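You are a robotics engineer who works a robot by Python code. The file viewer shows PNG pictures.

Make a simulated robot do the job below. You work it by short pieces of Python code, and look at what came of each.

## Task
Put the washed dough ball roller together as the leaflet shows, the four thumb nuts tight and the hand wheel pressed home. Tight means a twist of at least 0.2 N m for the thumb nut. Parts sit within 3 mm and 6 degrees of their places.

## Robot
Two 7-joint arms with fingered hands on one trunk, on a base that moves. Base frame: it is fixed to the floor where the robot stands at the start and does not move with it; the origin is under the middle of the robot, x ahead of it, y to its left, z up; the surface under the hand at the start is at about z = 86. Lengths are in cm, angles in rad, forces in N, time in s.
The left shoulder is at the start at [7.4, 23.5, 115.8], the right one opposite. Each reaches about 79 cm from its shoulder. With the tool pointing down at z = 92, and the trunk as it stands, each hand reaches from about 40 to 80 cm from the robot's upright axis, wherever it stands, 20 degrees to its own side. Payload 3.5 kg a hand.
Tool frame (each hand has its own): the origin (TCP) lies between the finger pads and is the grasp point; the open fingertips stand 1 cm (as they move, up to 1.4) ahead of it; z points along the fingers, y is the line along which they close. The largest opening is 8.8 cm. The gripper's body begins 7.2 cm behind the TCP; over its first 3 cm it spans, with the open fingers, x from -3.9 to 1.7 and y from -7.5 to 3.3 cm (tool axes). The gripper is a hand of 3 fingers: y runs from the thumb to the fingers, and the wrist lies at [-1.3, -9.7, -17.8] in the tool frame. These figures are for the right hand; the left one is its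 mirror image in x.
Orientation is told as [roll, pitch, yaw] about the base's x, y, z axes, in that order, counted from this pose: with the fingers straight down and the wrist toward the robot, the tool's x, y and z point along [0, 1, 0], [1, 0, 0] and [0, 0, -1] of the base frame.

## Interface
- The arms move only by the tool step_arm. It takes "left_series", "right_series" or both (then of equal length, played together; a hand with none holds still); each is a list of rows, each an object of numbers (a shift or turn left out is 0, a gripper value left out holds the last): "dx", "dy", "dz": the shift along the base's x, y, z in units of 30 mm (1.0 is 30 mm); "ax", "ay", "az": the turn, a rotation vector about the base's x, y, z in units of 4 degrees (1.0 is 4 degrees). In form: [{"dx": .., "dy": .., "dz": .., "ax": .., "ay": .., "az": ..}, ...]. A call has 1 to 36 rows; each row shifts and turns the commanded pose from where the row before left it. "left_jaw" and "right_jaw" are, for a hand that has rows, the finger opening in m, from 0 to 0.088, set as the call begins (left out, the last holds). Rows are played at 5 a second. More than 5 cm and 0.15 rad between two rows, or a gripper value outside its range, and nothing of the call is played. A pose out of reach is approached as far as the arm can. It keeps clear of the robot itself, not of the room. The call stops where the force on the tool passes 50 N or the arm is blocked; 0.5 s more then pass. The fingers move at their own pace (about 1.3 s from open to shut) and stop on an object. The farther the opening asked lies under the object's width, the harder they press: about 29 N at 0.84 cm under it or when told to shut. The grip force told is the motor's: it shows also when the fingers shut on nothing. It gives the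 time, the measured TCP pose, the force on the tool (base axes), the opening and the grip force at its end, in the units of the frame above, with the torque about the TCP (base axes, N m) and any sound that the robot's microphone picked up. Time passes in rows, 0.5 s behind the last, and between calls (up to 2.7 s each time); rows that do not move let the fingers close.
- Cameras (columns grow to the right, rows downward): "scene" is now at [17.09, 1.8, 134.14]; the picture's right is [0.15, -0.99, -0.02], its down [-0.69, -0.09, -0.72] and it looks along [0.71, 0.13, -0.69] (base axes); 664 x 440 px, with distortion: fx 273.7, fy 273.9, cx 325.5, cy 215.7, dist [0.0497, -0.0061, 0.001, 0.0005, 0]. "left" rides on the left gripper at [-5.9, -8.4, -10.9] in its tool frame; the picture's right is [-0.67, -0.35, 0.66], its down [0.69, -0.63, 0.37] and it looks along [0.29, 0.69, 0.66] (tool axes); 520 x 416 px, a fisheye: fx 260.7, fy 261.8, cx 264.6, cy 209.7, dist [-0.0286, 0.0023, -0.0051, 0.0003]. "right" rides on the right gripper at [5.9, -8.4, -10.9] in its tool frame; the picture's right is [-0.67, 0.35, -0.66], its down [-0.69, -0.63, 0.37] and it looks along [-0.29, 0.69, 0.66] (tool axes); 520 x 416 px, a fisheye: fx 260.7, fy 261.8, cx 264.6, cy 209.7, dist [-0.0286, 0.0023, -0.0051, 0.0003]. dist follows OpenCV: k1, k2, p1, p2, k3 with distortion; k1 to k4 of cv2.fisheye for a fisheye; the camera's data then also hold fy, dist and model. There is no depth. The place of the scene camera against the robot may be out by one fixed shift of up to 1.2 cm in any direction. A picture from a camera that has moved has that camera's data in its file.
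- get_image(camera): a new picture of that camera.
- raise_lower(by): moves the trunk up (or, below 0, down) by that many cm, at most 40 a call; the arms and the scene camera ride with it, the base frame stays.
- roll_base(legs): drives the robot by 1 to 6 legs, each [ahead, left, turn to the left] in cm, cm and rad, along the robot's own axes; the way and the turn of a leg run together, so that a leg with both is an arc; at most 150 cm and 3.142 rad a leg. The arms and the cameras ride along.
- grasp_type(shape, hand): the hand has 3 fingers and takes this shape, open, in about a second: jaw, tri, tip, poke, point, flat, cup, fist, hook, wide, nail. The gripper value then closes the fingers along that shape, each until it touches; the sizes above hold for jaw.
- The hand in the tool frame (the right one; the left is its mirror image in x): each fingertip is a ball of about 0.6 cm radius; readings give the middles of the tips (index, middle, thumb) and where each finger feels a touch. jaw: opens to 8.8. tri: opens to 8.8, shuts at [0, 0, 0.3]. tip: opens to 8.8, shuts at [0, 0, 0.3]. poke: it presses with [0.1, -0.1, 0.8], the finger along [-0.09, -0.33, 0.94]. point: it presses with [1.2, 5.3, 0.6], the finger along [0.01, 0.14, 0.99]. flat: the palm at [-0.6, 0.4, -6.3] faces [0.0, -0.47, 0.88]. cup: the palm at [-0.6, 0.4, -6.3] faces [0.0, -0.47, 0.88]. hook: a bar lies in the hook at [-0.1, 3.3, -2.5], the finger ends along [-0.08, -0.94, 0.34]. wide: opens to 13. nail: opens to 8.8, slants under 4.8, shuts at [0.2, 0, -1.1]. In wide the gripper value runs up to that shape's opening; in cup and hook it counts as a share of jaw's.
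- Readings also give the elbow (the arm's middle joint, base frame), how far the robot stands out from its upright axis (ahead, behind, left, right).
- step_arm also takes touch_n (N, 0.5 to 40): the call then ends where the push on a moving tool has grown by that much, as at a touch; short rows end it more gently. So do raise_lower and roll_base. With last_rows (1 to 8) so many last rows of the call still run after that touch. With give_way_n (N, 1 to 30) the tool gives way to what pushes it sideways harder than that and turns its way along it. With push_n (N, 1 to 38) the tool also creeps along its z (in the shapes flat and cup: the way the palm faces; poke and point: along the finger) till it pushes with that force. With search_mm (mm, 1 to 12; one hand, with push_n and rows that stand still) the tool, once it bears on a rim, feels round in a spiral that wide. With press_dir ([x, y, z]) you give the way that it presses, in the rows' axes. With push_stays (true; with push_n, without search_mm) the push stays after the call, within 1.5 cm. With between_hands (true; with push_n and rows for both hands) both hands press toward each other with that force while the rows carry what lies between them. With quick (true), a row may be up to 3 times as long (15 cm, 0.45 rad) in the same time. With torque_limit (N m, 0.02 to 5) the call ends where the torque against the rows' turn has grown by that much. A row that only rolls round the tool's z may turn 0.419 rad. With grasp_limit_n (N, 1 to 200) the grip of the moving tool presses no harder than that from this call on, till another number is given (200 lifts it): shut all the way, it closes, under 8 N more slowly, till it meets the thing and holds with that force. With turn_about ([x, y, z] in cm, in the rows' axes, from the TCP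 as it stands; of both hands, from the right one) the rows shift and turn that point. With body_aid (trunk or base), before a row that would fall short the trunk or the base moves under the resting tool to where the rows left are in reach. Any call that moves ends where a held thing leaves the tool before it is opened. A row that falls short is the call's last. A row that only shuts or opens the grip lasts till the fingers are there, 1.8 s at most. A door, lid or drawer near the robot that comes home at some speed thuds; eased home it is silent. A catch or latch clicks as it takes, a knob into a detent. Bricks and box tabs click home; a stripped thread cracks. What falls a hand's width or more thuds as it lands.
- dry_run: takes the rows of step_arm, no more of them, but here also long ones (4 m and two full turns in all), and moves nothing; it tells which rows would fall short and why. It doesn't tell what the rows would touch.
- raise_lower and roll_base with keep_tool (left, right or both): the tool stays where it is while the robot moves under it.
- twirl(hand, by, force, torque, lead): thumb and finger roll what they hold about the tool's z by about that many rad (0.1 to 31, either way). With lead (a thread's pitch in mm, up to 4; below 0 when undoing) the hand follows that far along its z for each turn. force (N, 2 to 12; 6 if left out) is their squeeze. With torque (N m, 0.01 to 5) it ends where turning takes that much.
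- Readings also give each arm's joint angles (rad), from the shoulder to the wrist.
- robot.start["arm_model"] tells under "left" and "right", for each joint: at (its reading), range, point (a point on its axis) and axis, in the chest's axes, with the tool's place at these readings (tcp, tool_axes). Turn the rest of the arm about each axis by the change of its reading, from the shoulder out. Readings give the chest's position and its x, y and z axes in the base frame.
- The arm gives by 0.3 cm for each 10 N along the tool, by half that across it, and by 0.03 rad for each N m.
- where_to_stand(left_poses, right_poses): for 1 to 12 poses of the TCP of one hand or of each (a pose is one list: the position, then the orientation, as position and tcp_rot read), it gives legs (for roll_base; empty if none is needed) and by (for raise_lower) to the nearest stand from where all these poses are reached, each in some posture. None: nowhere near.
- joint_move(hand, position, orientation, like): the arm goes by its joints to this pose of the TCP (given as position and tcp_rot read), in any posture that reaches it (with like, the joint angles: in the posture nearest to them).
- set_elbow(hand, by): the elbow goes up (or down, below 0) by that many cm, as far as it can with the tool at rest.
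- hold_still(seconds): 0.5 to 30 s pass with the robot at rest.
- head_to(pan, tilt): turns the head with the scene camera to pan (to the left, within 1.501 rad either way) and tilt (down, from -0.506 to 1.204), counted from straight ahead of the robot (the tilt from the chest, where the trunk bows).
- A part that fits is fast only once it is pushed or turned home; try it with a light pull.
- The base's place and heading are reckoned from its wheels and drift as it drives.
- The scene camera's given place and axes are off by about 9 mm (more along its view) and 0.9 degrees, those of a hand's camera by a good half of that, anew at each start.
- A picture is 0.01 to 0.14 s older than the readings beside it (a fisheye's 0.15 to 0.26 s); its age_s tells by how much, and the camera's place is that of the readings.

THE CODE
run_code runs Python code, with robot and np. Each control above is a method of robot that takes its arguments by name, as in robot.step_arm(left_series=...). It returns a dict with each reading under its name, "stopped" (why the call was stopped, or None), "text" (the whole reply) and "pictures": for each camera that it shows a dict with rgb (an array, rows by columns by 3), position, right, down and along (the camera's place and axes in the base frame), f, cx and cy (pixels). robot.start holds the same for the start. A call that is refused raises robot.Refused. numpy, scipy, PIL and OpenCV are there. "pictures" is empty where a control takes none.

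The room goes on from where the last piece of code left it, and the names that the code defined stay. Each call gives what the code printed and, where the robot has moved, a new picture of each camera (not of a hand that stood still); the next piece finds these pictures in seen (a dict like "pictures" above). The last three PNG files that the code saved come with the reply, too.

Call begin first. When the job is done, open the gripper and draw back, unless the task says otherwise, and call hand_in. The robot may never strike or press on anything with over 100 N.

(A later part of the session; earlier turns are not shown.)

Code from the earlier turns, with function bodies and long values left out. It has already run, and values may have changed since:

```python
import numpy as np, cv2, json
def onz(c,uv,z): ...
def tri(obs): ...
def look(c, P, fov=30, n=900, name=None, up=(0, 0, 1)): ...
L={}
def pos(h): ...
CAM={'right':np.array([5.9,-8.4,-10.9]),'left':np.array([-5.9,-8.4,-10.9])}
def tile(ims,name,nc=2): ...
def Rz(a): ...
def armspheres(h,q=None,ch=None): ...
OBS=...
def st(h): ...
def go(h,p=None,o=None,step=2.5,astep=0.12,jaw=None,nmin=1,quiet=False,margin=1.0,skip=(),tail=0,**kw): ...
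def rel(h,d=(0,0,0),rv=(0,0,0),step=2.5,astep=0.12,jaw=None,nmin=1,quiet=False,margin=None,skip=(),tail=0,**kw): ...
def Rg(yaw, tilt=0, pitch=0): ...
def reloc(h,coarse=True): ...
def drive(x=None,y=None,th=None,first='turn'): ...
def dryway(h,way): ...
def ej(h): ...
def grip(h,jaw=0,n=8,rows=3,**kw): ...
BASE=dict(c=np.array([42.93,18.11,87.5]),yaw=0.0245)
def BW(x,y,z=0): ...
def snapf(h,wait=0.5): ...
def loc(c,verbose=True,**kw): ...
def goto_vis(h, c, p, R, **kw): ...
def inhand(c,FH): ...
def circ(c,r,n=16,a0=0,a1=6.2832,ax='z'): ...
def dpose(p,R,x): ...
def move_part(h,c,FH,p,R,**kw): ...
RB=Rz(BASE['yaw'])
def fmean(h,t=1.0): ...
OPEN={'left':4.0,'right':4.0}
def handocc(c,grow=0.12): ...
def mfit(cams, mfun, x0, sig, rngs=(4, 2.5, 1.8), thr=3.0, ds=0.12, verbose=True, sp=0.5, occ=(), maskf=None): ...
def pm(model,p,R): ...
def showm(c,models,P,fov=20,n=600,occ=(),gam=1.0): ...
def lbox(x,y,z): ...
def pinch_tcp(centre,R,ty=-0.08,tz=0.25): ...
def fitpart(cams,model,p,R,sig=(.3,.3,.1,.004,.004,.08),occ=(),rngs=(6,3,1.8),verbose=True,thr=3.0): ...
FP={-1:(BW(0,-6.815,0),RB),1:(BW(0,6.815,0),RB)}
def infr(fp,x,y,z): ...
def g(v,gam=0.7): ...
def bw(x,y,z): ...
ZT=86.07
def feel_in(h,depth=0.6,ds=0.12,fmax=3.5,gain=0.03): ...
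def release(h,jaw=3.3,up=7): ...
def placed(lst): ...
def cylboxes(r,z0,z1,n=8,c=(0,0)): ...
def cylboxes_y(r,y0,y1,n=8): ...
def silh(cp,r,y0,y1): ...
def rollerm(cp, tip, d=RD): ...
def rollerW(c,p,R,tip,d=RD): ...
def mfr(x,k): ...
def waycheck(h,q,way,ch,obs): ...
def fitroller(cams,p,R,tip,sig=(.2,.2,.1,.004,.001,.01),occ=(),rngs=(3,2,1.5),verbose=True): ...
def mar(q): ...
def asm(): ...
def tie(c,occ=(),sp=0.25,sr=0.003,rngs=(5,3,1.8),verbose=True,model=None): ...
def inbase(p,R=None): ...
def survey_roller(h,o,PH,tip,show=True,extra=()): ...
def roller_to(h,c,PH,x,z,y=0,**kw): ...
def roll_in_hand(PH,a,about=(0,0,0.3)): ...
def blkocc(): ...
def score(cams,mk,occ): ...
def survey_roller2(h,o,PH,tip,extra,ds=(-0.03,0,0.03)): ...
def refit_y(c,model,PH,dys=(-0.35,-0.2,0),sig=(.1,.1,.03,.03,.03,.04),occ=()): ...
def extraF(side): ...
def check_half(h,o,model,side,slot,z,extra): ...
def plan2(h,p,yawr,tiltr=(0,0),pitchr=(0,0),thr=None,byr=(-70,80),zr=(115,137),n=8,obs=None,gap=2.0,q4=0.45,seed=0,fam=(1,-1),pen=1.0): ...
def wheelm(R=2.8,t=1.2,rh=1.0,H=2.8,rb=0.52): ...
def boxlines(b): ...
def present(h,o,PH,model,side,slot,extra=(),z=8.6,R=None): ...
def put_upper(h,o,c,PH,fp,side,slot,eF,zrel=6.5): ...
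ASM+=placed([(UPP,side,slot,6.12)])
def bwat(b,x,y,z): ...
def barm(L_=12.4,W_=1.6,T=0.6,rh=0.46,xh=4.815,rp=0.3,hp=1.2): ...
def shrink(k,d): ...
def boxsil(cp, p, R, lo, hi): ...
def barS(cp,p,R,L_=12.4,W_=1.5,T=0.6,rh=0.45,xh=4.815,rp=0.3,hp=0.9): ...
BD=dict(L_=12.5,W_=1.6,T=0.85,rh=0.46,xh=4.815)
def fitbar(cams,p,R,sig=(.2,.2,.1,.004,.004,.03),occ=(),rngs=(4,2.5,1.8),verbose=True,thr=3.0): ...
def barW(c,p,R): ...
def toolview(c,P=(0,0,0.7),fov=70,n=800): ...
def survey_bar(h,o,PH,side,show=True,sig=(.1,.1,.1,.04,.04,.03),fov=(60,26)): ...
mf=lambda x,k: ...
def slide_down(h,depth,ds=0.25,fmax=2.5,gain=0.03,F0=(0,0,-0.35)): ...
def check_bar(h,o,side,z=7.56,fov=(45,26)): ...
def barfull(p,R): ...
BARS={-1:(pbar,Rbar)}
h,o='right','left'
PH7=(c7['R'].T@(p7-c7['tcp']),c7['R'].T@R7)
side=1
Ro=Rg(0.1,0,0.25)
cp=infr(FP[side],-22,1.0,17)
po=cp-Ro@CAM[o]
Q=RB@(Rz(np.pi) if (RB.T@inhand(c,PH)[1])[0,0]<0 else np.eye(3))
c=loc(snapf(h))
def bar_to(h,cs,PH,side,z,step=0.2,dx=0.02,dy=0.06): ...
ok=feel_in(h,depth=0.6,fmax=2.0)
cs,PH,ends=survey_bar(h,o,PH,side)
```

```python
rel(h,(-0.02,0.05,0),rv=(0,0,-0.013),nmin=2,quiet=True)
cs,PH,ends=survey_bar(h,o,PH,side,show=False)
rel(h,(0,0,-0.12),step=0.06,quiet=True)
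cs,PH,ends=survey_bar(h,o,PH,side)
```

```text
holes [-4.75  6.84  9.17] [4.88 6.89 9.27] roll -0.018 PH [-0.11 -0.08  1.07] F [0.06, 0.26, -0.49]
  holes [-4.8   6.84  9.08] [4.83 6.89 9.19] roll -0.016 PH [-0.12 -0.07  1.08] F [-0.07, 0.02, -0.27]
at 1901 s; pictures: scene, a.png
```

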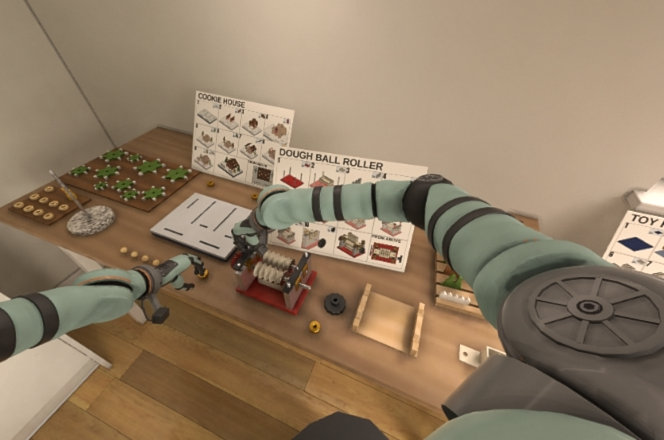

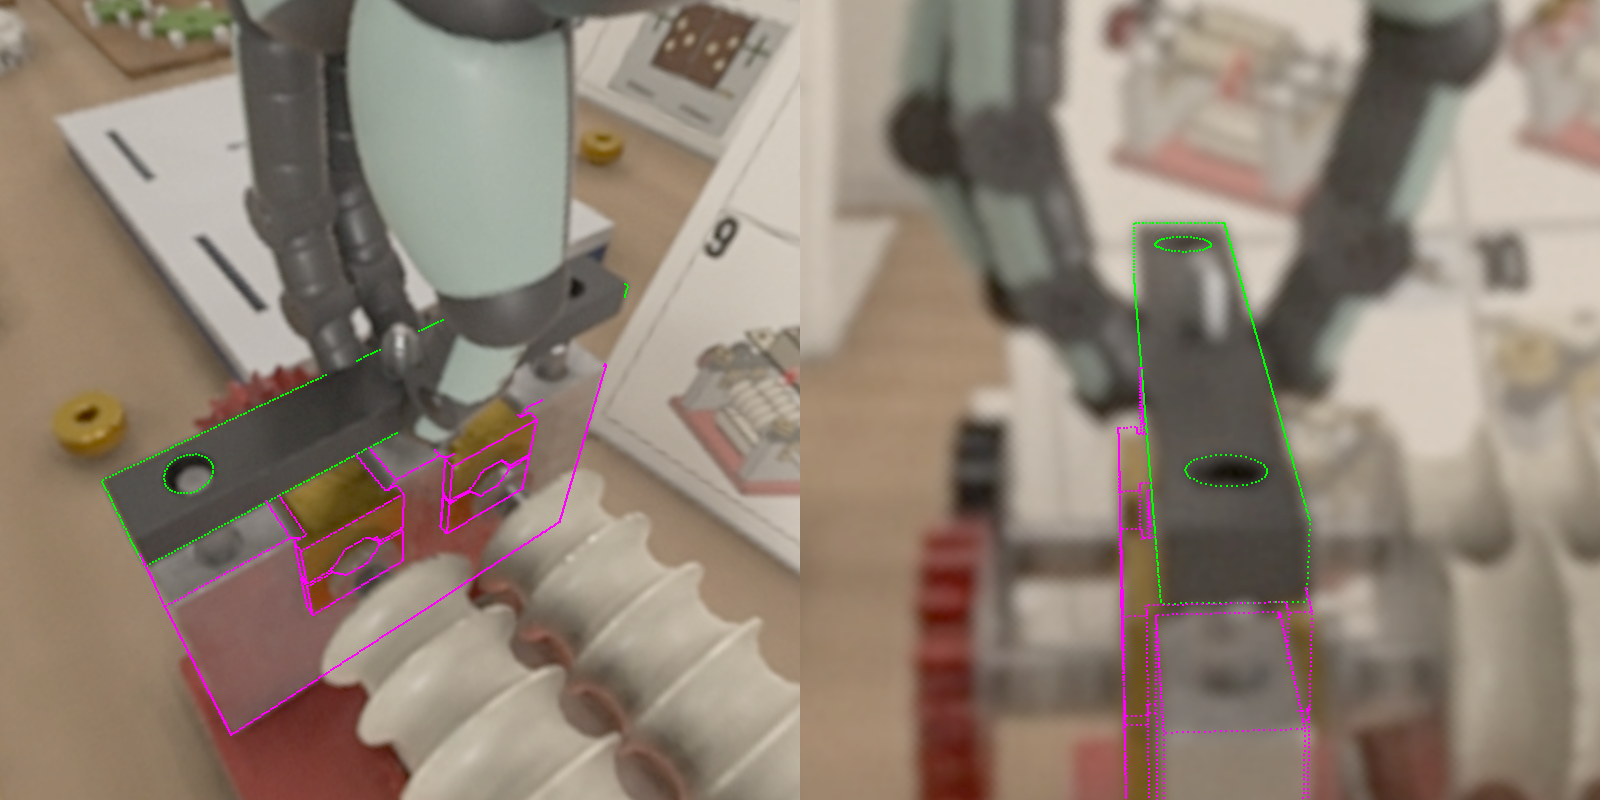

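```python
ok=slide_down(h,1.25)
cs,PH,ends=survey_bar(h,o,PH,side)
```

```text
d 0.25 dF [-0.05  0.24  0.05]
  d 0.50 dF [-0.05  0.08 -0.14]
  d 0.75 dF [ 0.24 -0.18 -0.23]
  d 1.00 dF [-0.08  0.25 -0.19]
  d 1.25 dF [ 0.68  0.15 -0.04]
  holes [-4.78  6.95  7.79] [4.85 6.81 7.93] roll -0.029 PH [-0.1  -0.06  1.08] F [0.67, -0.07, -0.07]
at 1911 s; pictures: scene, right, a.png
```

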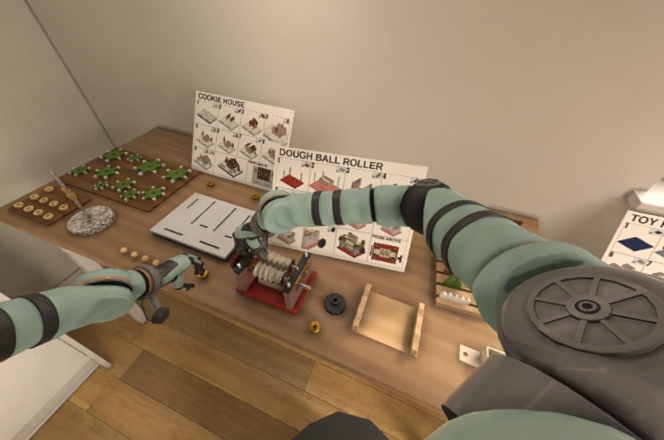

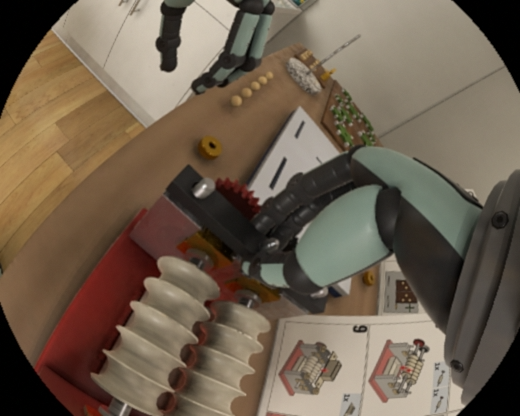

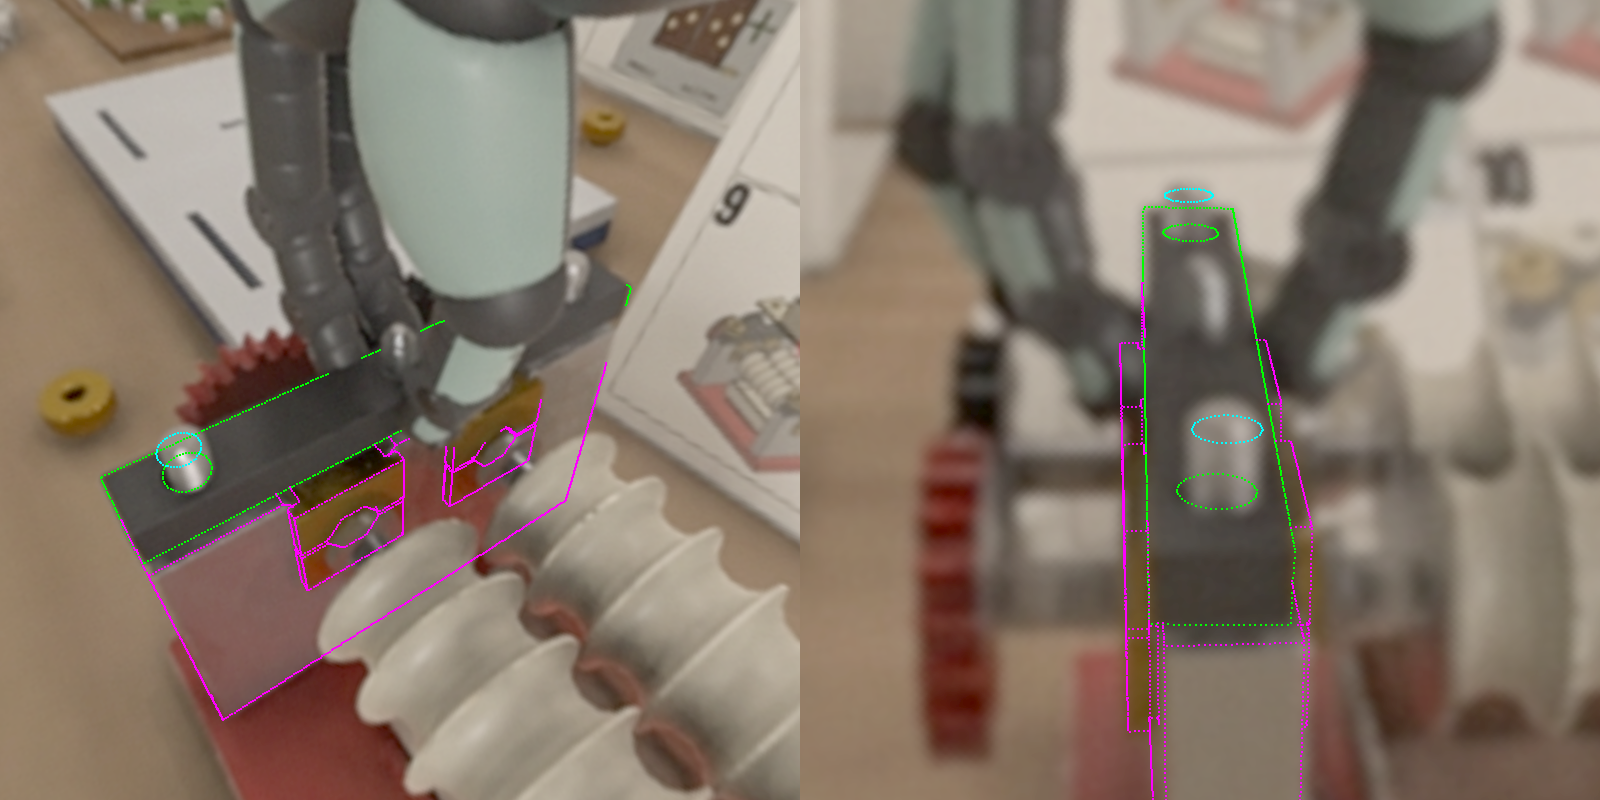

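```python
r=rel(h,(0,0,-0.3),step=0.06,touch_n=2.5); print(fmean(h,1),L.get('right_touch'))
release(h,jaw=2.5,up=5)
cs,pbar,Rbar=check_bar(h,o,side)
```

```text
right p [42.7  24.96 96.07] rpy [-0.004, -0.027, 1.56] F [0.5, -0.1, 0.5] T [0.01, 0.01, 0.0] w 1.13 gf 8.1 cl (0.5, 'gears', 29)
[ 0.05 -0.   -0.36] [[0.75, 0.76, 0.34], [-0.68, 0.78, 0.28], [0.07, -0.83, 0.14]]
right p [ 42.72  25.09 101.15] rpy [-0.004, -0.027, 1.56] F [0.2, -0.1, 0.4] T [0.0, 0.0, -0.01] w 2.2 gf 0.1 cl (5.2, 'gears', 29)
  holes [array([-4.81,  6.78,  7.56]), array([4.82, 6.87, 7.51])]
at 1918 s; pictures: scene, right, a.png
```

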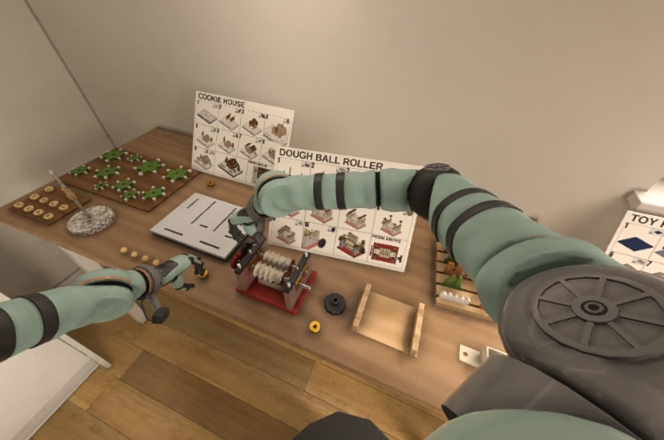

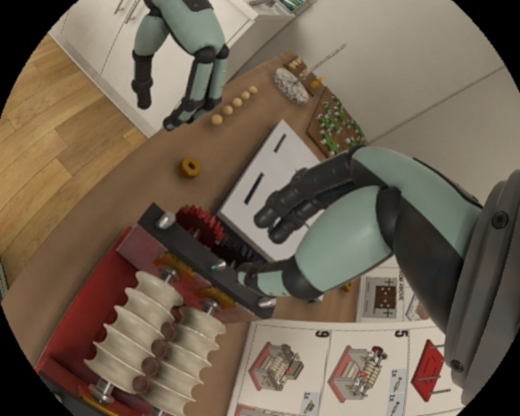

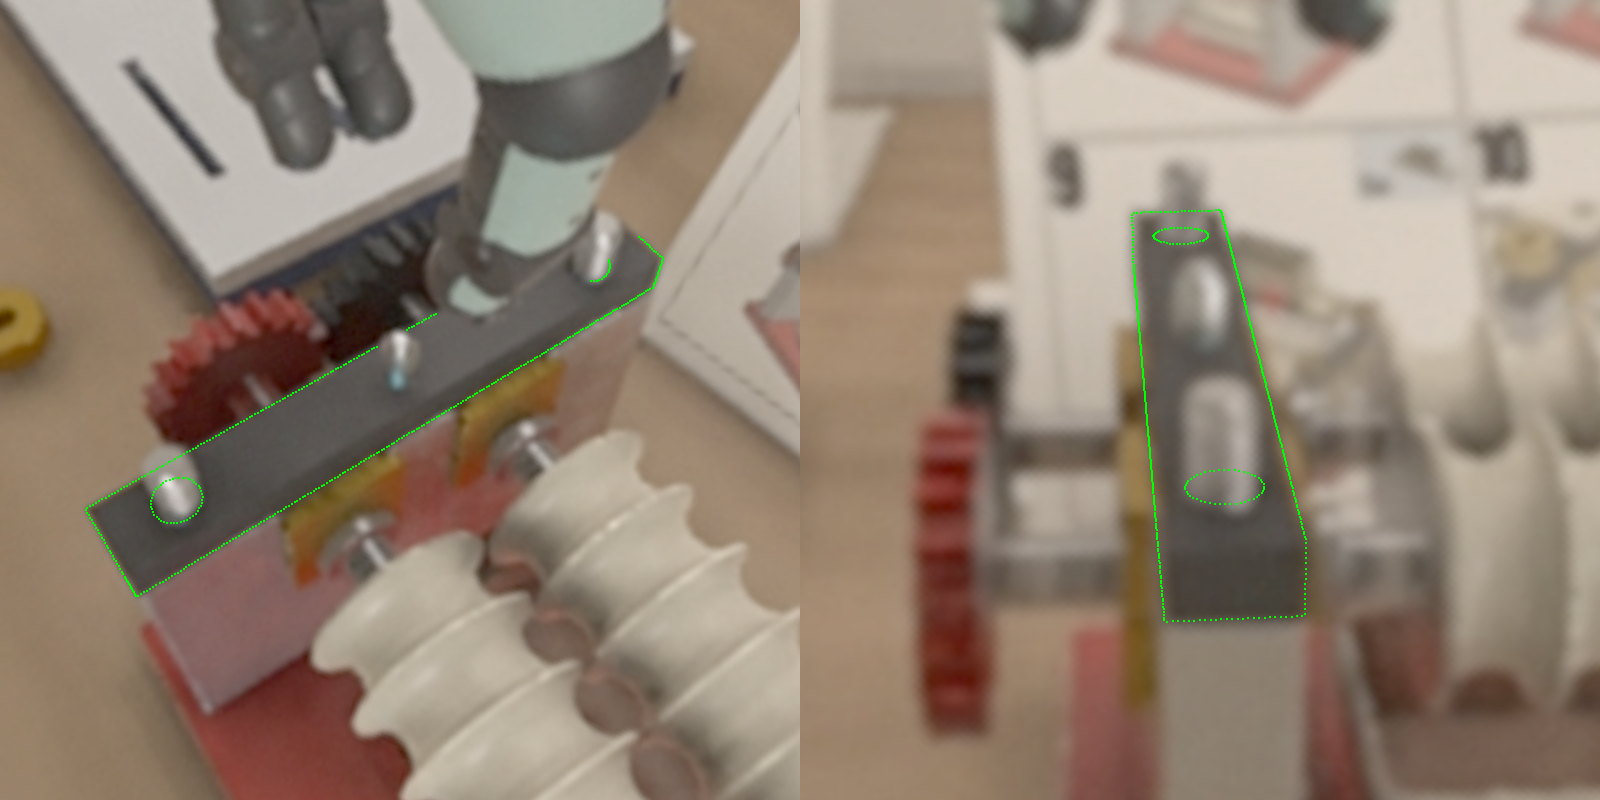

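```python
BARS[1]=(pbar,Rbar)
def barfull(p,R):
    a,w,T=BD['L_']/2,BD['W_']/2,0.9; cs_=[(-a,-w),(a,-w),(a,w),(-a,w)]
    sg=[[(*cs_[i],z),(*cs_[(i+1)%4],z)] for i in range(4) for z in (0,T)]+[[(*q,0),(*q,T)] for q in cs_]
    return pm((sg,[lbox((-a,a),(-w,w),(0,T)),lbox((-.3,.3),(-.3,.3),(T,T+1))]),p,R)
ASM=ASM[:-1]+[barfull(*BARS[-1]),barfull(*BARS[1])]
OBS['barL']=(BW(0,6.815,8.0),RB,np.array([6.2,.8,.5])); OBS['pinL']=(BW(0,6.815,8.9),RB,np.array([.3,.3,.5]))
pn=np.array([35.5,3.2,ZT]); Rn=Rg(1.3); OPEN[h]=4.0
go(h,pos(h)+[0,0,4],quiet=True); go(h,(39,6,104),Rn,jaw=4.0,quiet=True)
go(h,pn+[0,0,11],Rn); c1=loc(snapf(h)); ej(h)
go(h,pn+[0,0,4.5],Rn,step=1.5); c2=loc(snapf(h))
tile([g(look(c,pn+[0,0,.7],20,700),0.7) for c in (c1,c2)],'a.png')
```

```text
right p [35.47  3.18 97.19] rpy [-0.005, 0.001, 1.296] F [0.4, 0.0, -1.2] T [0.0, 0.04, -0.01] w 3.55 gf 0.0 cl (4.3, 'barR', 29)
locate n 68 rms 0.12 dp [-0.05 -0.07 -0.01] dr(deg) [-0.03  0.01 -0.01]
   q [0.574, 1.185, -1.196, 2.349, 0.641, -1.283, 1.606] elbow [ 50.96 -28.26 122.77]
right p [35.51  3.3  90.52] rpy [-0.007, -0.001, 1.299] F [-0.7, 0.4, -0.7] T [0.0, -0.01, 0.04] w 3.55 gf 0.1 cl (2.9, 'shaft', 27)
locate n 46 rms 0.11 dp [-0.02  0.01 -0.02] dr(deg) [ 0.    0.04 -0.06]
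at 1925 s; pictures: scene, right, a.png
```

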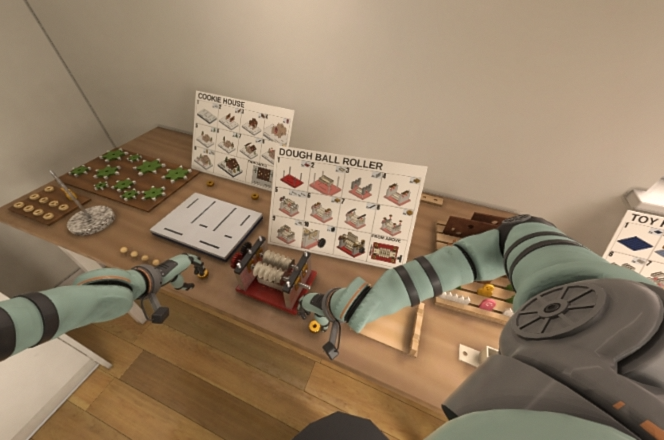

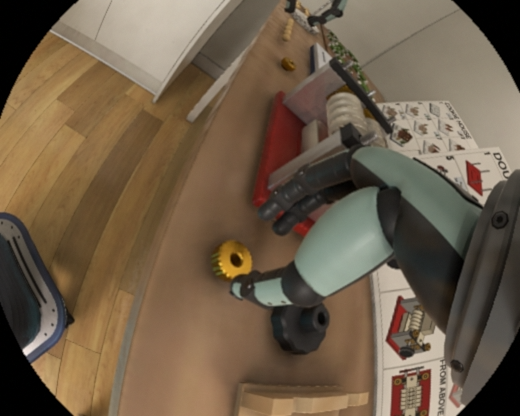

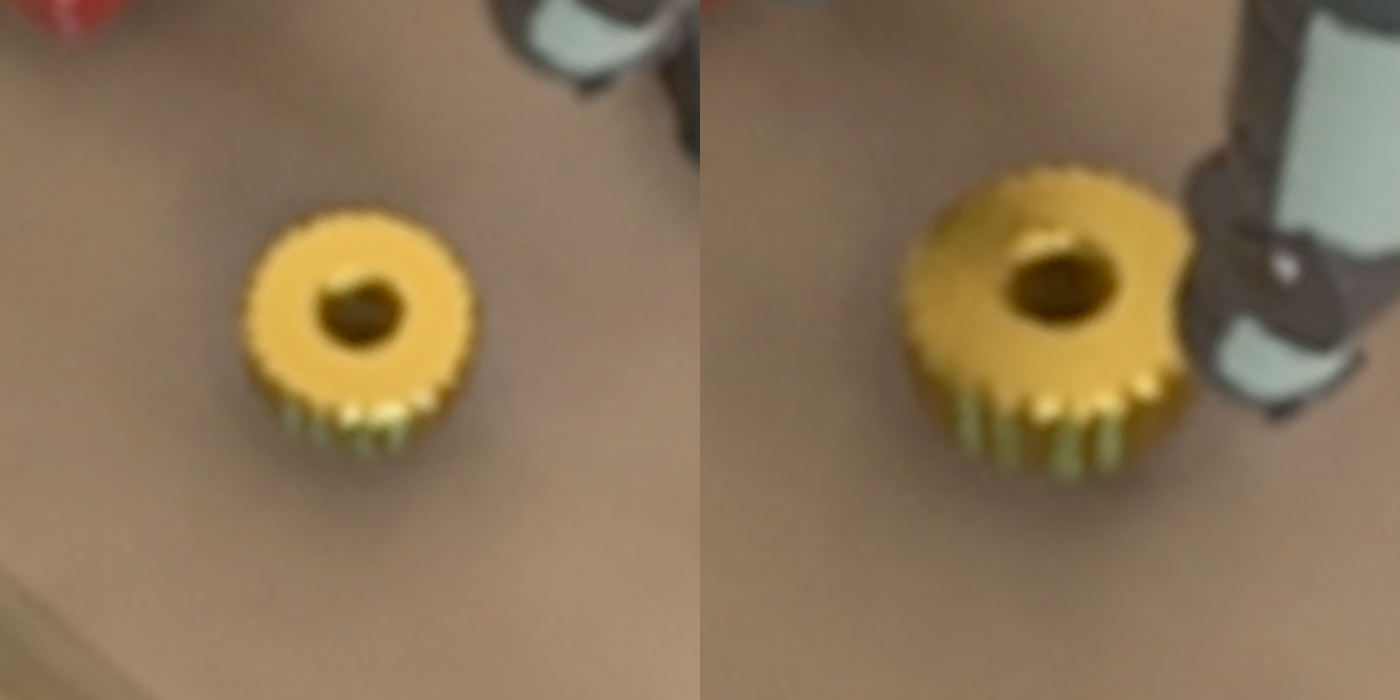

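```python
def nutT(r=1.25,hk=1.0,rh=0.46):
    # origin at the middle of the top face
    return [circ((0,0,0),r-0.02,24),circ((0,0,0),rh,12),circ((0,0,-hk),r,24)],cylboxes(r-0.03,-hk,0)
v=[look(c,pn+[0,0,.7],20,700) for c in (c1,c2)]
P,e=tri([(v[0],(361,311)),(v[1],(360,282))]); print(P,e)
for zt in (87.4,87.6,87.8):
    P0=onz(v[1],[(360,282)],zt)[0]
    mf=lambda x,k: pm(nutT(*x[3:6]),P0+x[:3],np.eye(3))
    x=mfit([c1,c2],mf,np.r_[0,0,0,1.25,1.0,0.46],[.3,.3,.3,.1,.3,.1],rngs=(3,2.5,1.8)); print(P0+x[:3])
tile([showm(c,[mf(x,0)],pn+[0,0,.7],20,700,gam=.7) for c in (c1,c2)],'a.png')
```

```text
[35.57  3.12 87.74] [array([-1.8, -0.1]), array([2.4, 0.1])]
mfit n 214 of 246 med|r| 0.45 x [-0.165, -0.15, 0.192, 1.33, 0.866, 0.464]
[35.6   3.16 87.59]
mfit n 216 of 246 med|r| 0.42 x [-0.083, -0.079, 0.065, 1.328, 0.864, 0.461]
[35.56  3.12 87.67]
mfit n 215 of 246 med|r| 0.38 x [0.0, -0.007, -0.068, 1.327, 0.856, 0.456]
[35.52  3.09 87.73]
at 1925 s; pictures: a.png
```

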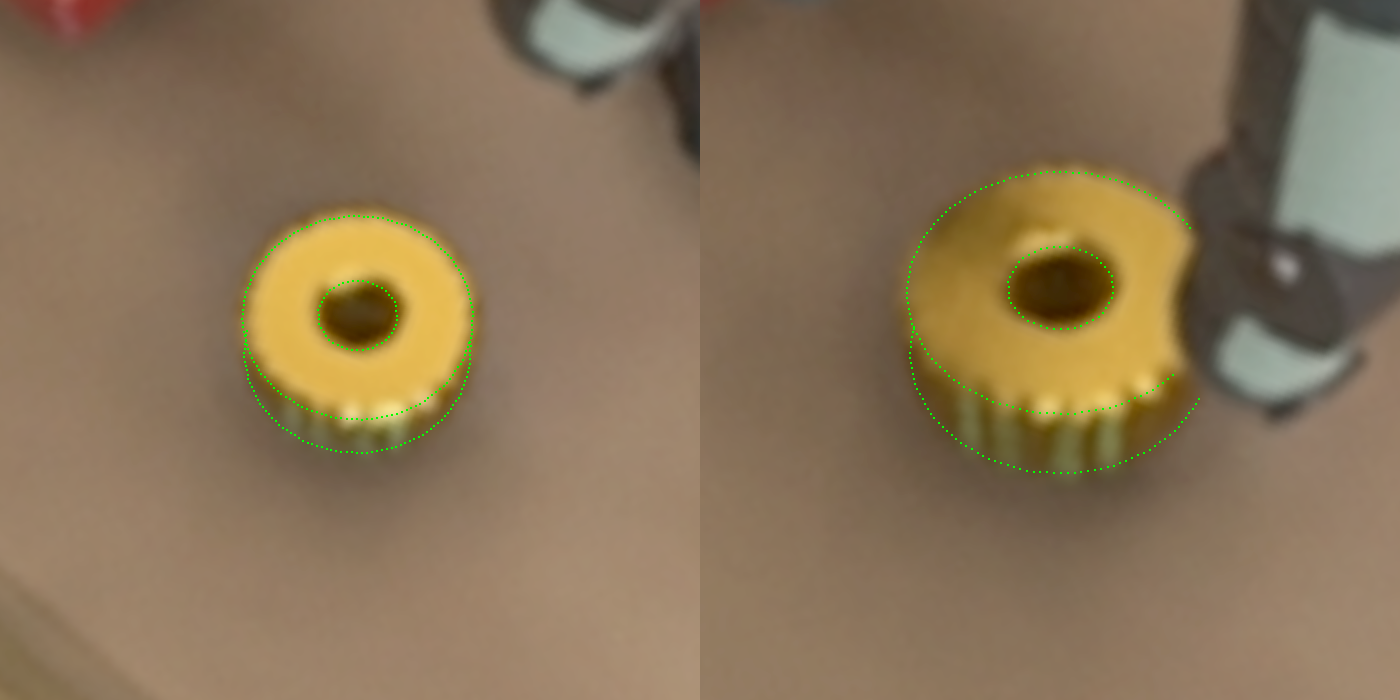

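```python
NT=nutT(1.33,0.92,0.46)
def fitnut(cams,p,R=np.eye(3),sig=(.2,.2,.1,.004,.004,.001),occ=(),rngs=(4,2.5,1.8),verbose=True): return fitpart(cams,NT,p,R,sig=sig,occ=occ,rngs=rngs,verbose=verbose)
def grab_nut(h,c,ptop,R,opening=4.3,force=8,ty=-0.15,margin=0.8,skip=()):
    OPEN[h]=opening; p=pinch_tcp(ptop-[0,0,0.47],R,ty=ty,tz=0.28)
    goto_vis(h,c,p+[0,0,1.8],R,jaw=opening,step=0.8,nmin=3,margin=margin,skip=skip,quiet=True)
    c2=snapf(h); pt=ptop+c2['tcp']-(p+[0,0,1.8]); pt,_=fitnut([c2],pt,sig=(.2,.2,.02,.004,.004,.001),verbose=False)
    p=pinch_tcp(pt-[0,0,0.47],R,ty=ty,tz=0.28); d=p-c2['tcp']; print('  last',d)
    r=rel(h,d,step=0.2,touch_n=3,margin=margin,skip=skip)
    if r['stopped']: return None
    pre=snapf(h); grip(h,0,force,6); post=snapf(h)
    p0,R0_=fitnut([pre],pt,sig=(.15,.15,.02,.004,.004,.001),verbose=False)
    p1,R1=fitnut([post],p0,sig=(.2,.2,.02,.01,.01,.001),rngs=(5,3,1.8))
    P=(post['R'].T@(p1-post['tcp']),post['R'].T@R1); print('PH',P[0])
    tile([showm(pre,[pm(NT,p0,R0_)],p0,30,700,gam=.7),showm(post,[pm(NT,p1,R1)],p0,30,700,gam=.7)],'a.png')
    return P
pt=np.array([35.56,3.12,87.67])
PH=grab_nut(h,c2,pt,Rn)
if PH is not None:
    rel(h,(0,0,4),step=0.8); c=snapf(h)
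    showm(c,[pm(NT,*inhand(c,PH))],inhand(c,PH)[0],30,700,gam=.7).save('b.png')
```

```text
last [ 0.    0.02 -1.8 ]
right p [35.63  3.16 87.51] rpy [0.001, -0.002, 1.303] F [-0.7, -0.6, 0.6] T [0.01, 0.01, -0.03] w 4.15 gf 0.1 cl (2.3, 'shaft', 23)
right p [35.61  3.18 87.44] rpy [0.001, -0.002, 1.303] F [0.12, 0.3, 0.15] T [0.01, -0.04, 0.02] w 1.69 gf 7.5 cl (2.3, 'shaft', 23)
   tips [[0.8, 1.33, 0.4], [-0.84, 1.45, 0.31], [0.01, -1.95, 0.26]] ['right_touch: [[0.53, 1.09, 0.37], [-0.46, 1.12, 0.23], [0.0, -1.5, 0.27]]']
mfit n 80 of 88 med|r| 0.55 x [0.026, -0.157, 0.001, 0.001, -0.003, 0.0]
PH [-0.06 -0.22 -0.19]
right p [35.6   3.12 91.52] rpy [-0.001, -0.002, 1.303] F [0.0, 0.0, 0.3] T [-0.01, -0.01, 0.0] w 1.65 gf 8.1 cl (2.8, 'barR', 27)
at 1933 s; pictures: scene, right, a.png, b.png
```

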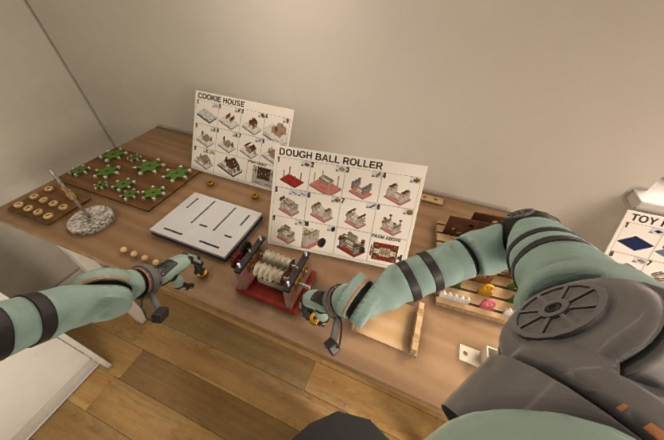

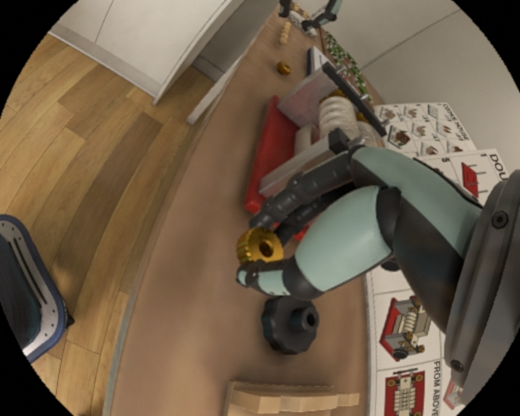

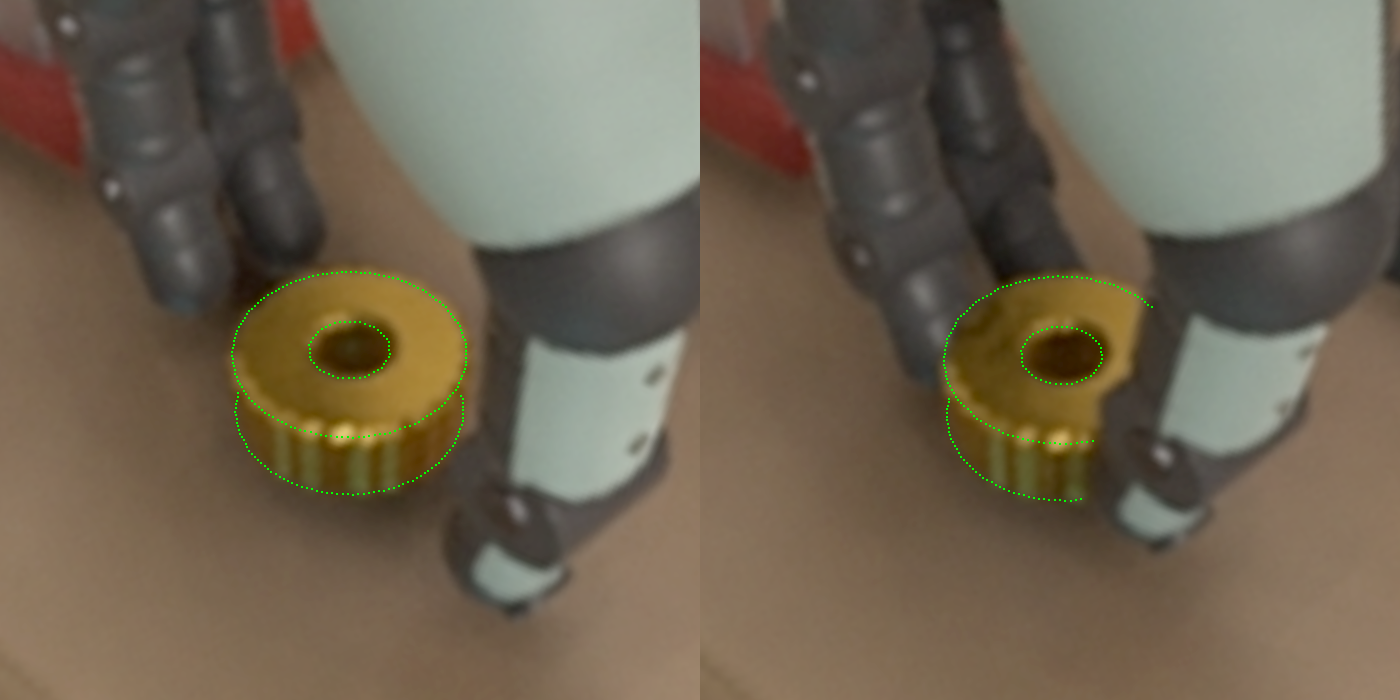

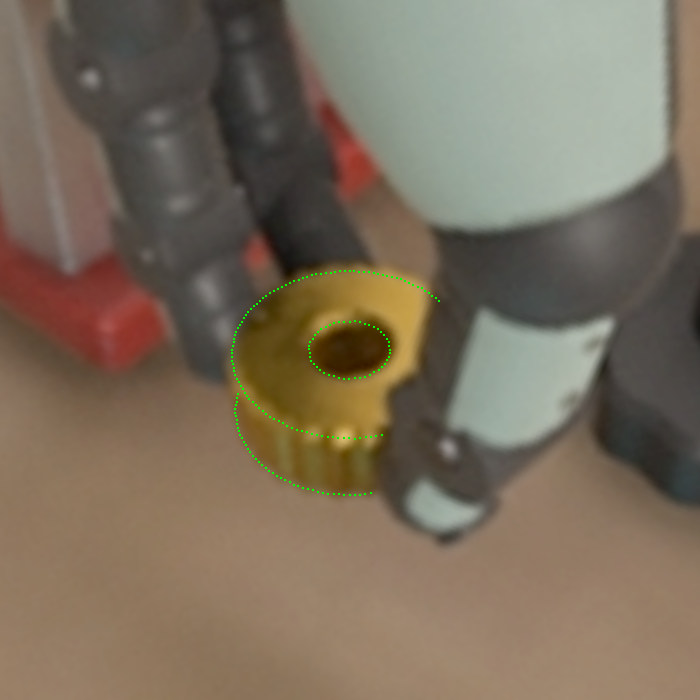

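```python
ROD={'NR':(-4.80,-6.76),'FR':(4.83,-6.76),'NL':(-4.80,6.84),'FL':(4.83,6.87)}
rod='NR'; rx,ry=ROD[rod]
go(h,(36,4,99),Rn,quiet=True)
Ro=Rg(0.0,0,0.3); cp=BW(rx-19,ry+4,13.5); po=cp-Ro@CAM[o]; print(po)
go(o,po+[-2,0,3],Ro,quiet=True); go(o,po,Ro,step=1.5); ej(o)
Rn=Rg(1.9)
print(dryway(h,[(BW(rx,ry-2,15),Rn),(BW(rx,ry,12.5),Rn),(BW(rx,ry,10.5),Rn),(BW(rx,ry,10.5),Rg(0.9))]))
```

```text
[30.45 20.67 92.97]
left p [30.41 20.69 93.05] rpy [0.006, -0.296, -0.001] F [-0.1, 0.5, 0.6] T [0.0, -0.01, 0.02] w 1.93 gf 0.1 cl (4.6, 'barL', 27)
   q [0.965, 0.469, -1.426, 1.456, 0.628, -0.414, 0.74] elbow [-10.84  25.09 118.  ]
10 ['every row is in reach']
   [ 38.35   9.24 102.4 ] (3.2, 'NR', 29) err 0.0 q [ 1.01  1.28 -1.37  2.09  1.27 -0.68  0.49]
   [38.3  11.23 99.9 ] (3.1, 'NR', 29) err 0.0 q [ 0.99  1.19 -1.39  1.99  1.24 -0.66  0.48]
   [38.3  11.23 97.9 ] (1.8, 'NR', 29) err 0.0 q [ 0.95  1.16 -1.39  1.95  1.19 -0.64  0.47]
   [38.3  11.23 97.9 ] (1.8, 'NR', 29) err 0.0 q [ 0.72  0.92 -1.13  2.09  0.87 -1.67  1.96]
[array([ 0.62,  1.21, -1.18,  2.36,  0.71, -1.28,  1.59]), array([ 1.01,  1.28, -1.37,  2.09,  1.27, -0.68,  0.49]), array([ 0.99,  1.19, -1.39,  1.99,  1.24, -0.66,  0.48]), array([ 0.95,  1.16, -1.39,  1.95,  1.19, -0.64,  0.47]), array([ 0.72,  0.92, -1.13,  2.09,  0.87, -1.67,  1.96])]
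at 1938 s; pictures: scene, right, left
```

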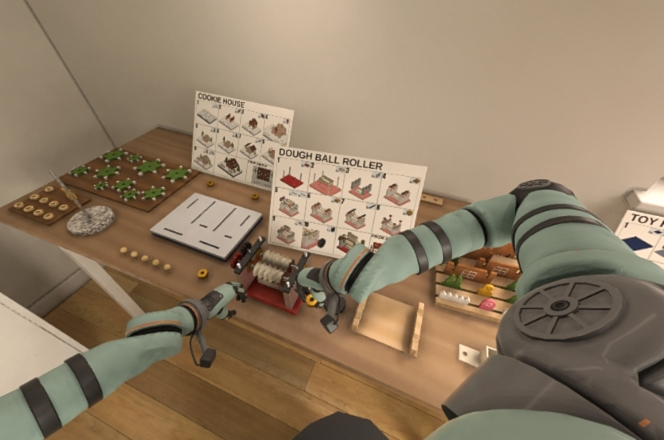

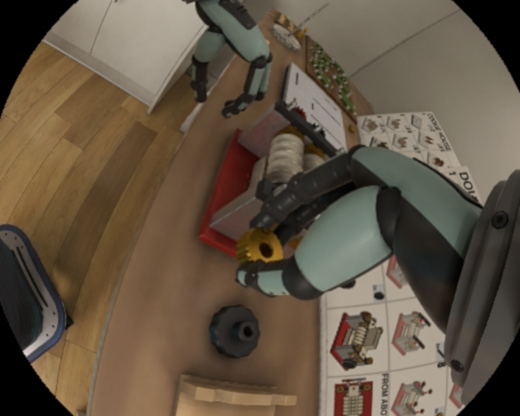

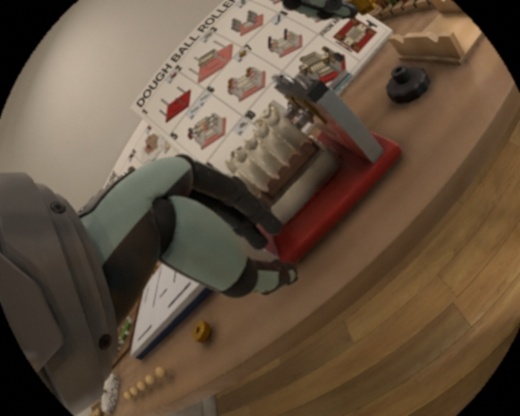

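```python
def handgap(qr=None,ql=None):
    A=armspheres('right',qr) if qr is not None else armspheres('right'); B=armspheres('left',ql) if ql is not None else armspheres('left')
    D=np.linalg.norm(A[8:,None,:3]-B[None,8:,:3],axis=2)-A[8:,None,3]-B[None,8:,3]; i,j=np.unravel_index(D.argmin(),D.shape); return round(float(D.min()),1),i+8,j+8
print(handgap(np.array([0.95,1.16,-1.39,1.95,1.19,-0.64,0.47])),handgap(np.array([0.72,0.92,-1.13,2.09,0.87,-1.67,1.96])))
PH=(np.array([-0.02,-0.2,-0.19]),PH[1])
go(h,BW(rx,ry-2,15),Rn,quiet=True); go(h,BW(rx,ry,12.6)-Rn@PH[0],Rn,step=1)
def rodsil(c,xy,z0=8.6,z1=9.45,r=0.4):
    p=BW(*xy,0); d=(np.array(c['position'])-p)[:2]; d/=np.linalg.norm(d); n=np.array([-d[1],d[0],0])
    return [np.array([p+s*r*n+[0,0,z0],p+s*r*n+[0,0,z1]]) for s in(-1,1)]
def nutS(cp,p,R,rc=0.8,H=1.6):
    o_=R.T@(np.array(cp)-p); d=o_[:2]/np.linalg.norm(o_[:2]); n=np.array([-d[1],d[0],0])
    sg=list(NT[0])+[np.array([s*1.33*n,s*1.33*n+[0,0,-0.92]]) for s in(-1,1)]+[np.array([s*rc*n+[0,0,-1.0],s*rc*n+[0,0,-H]]) for s in(-1,1)]+[circ((0,0,-H),rc,16)]
    return sg,list(NT[1])+cylboxes(rc-0.03,-H,-0.9)
def survey_nut(h,o,PH,rod,show=True,sig=(.1,.1,.1,.03,.03,.001),fov=(32,18),fit=True):
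    cs=[loc(snapf(h),verbose=False),loc(snapf(o,0),verbose=False)]
    p,R=inhand(cs[0],PH); oc=pm(NT,p,R)[1]
    cs=[tie(c,oc,verbose=False) for c in cs]
    p,R=inhand(cs[0],PH); oc=asm()[1]
    if fit:
        x=mfit(cs,lambda x,k: pm(nutS(cs[k]['position'],p,R,**ND),*dpose(p,R,x)),np.zeros(6),sig,rngs=(3,2.5,1.8),occ=oc,verbose=False); p,R=dpose(p,R,x)
    PH=(cs[0]['R'].T@(p-cs[0]['tcp']),cs[0]['R'].T@R)
    b=RB.T@(p+R@[0,0,-ND['H']]-BASE['c'])-np.r_[ROD[rod],0]
    print('  nut bottom',b,'axis',(RB.T@R)[:2,2].round(3).tolist(),'PH',PH[0],'F',L.get(h+'_mean force'))
    if show: tile([showm(c,[pm(nutS(c['position'],p,R,**ND),p,R),(rodsil(c,ROD[rod]),[]),ASM[-2],ASM[-1]],p-[0,0,1.2],f,800,gam=.7) for c,f in zip(cs,fov)],'a.png')
    return cs,PH,b
ND=dict(rc=0.8,H=1.6)
cs,PH_,b=survey_nut(h,o,PH,rod,fit=False)
```

```text
(5.7, np.int64(27), np.int64(23)) (8.1, np.int64(27), np.int64(23))
right p [38.26 11.48 99.82] rpy [0.001, -0.002, 1.905] F [0.9, -0.7, -0.8] T [0.0, 0.0, -0.02] w 1.65 gf 8.0 cl (3.2, 'NR', 29)
  nut bottom [ 0.02 -0.06 10.95] axis [-0.004, -0.006] PH [-0.02 -0.2  -0.19] F [-0.3, -0.16, -0.5]
at 1941 s; pictures: scene, right, a.png
```

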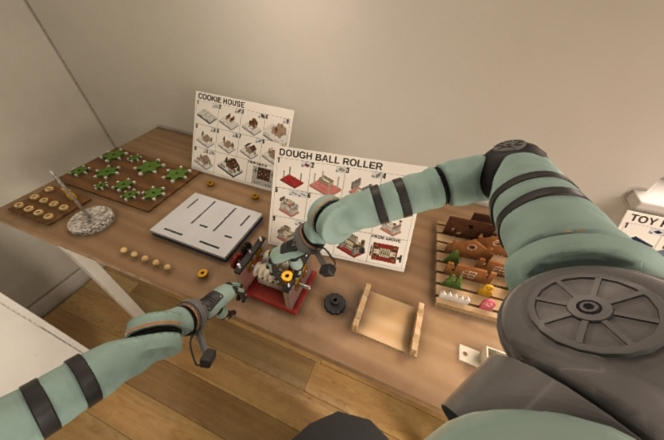

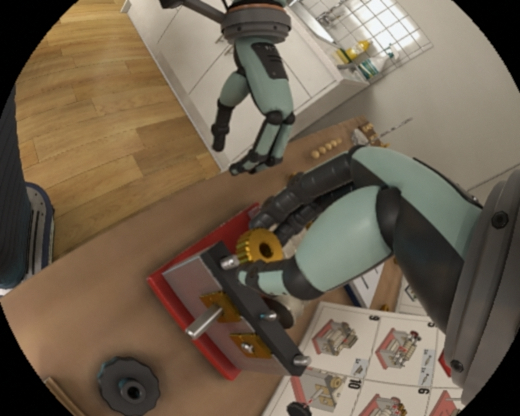

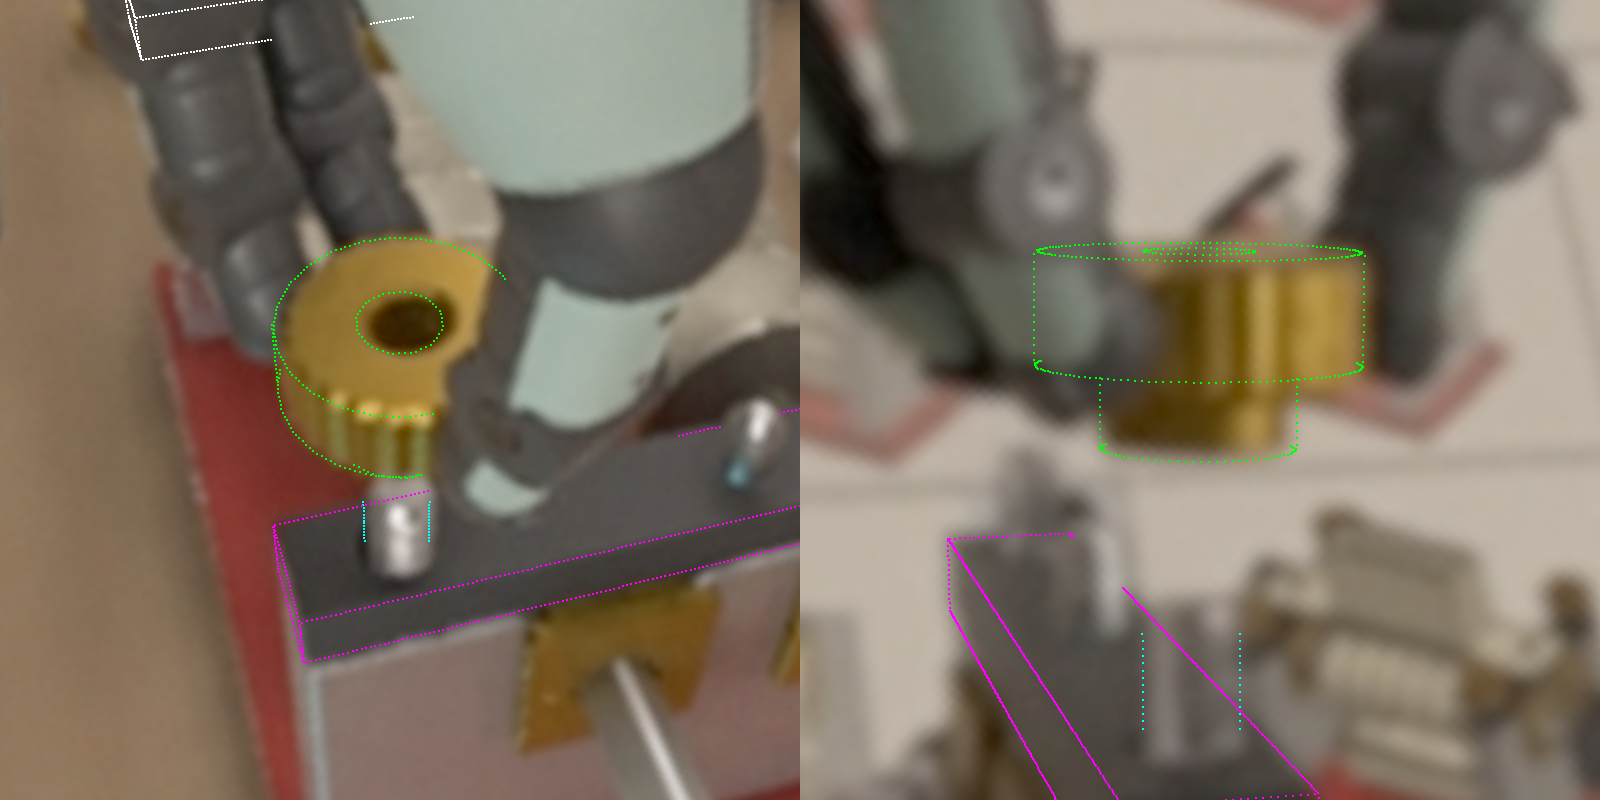

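```python
def fingerboxes(c,k=0.8): return [(s[:3],c['R'],np.ones(3)*s[3]*k) for s in handocc(c,0.05)]
def nutS(cp,p,R,rc=0.72,H=1.5,hk=1.0,r=1.33):
    o_=R.T@(np.array(cp)-p); d=o_[:2]/np.linalg.norm(o_[:2]); n=np.array([-d[1],d[0],0]); el=np.arctan2(o_[2],np.linalg.norm(o_[:2]))
    sg=[circ((0,0,0),r-0.03,24),circ((0,0,-hk),r,24)]+([circ((0,0,0),0.46,12)] if el>0.25 else [])
    sg+=[np.array([s*r*n,s*r*n+[0,0,-hk]]) for s in(-1,1)]+[np.array([s*rc*n+[0,0,-hk-.05],s*rc*n+[0,0,-H]]) for s in(-1,1)]+[circ((0,0,-H),rc,16)]
    return sg,cylboxes(r-0.04,-hk,0)+cylboxes(rc-0.04,-H,-hk)
p,R=inhand(cs[0],PH)
fb_=fingerboxes(cs[0])
def mf(x,k):
    s,b_=pm(nutS(cs[k]['position'],p,R,*x[6:9]),*dpose(p,R,x[:6])); return s,b_+(fb_ if k else [])
x=mfit(cs,mf,np.r_[np.zeros(6),0.72,1.5,1.0],[.1,.1,.1,.03,.03,.001,.1,.15,.15],rngs=(3,2.5,1.8),occ=asm()[1])
tile([showm(c,[mf(x,k)],p-[0,0,1.2],f,800,gam=.7) for k,(c,f) in enumerate(zip(cs,(32,18)))],'a.png')
```

```text
mfit n 160 of 173 med|r| 0.50 x [0.089, -0.076, -0.009, 0.002, -0.007, 0.0, 0.75, 1.557, 1.01]
at 1941 s; pictures: a.png
```

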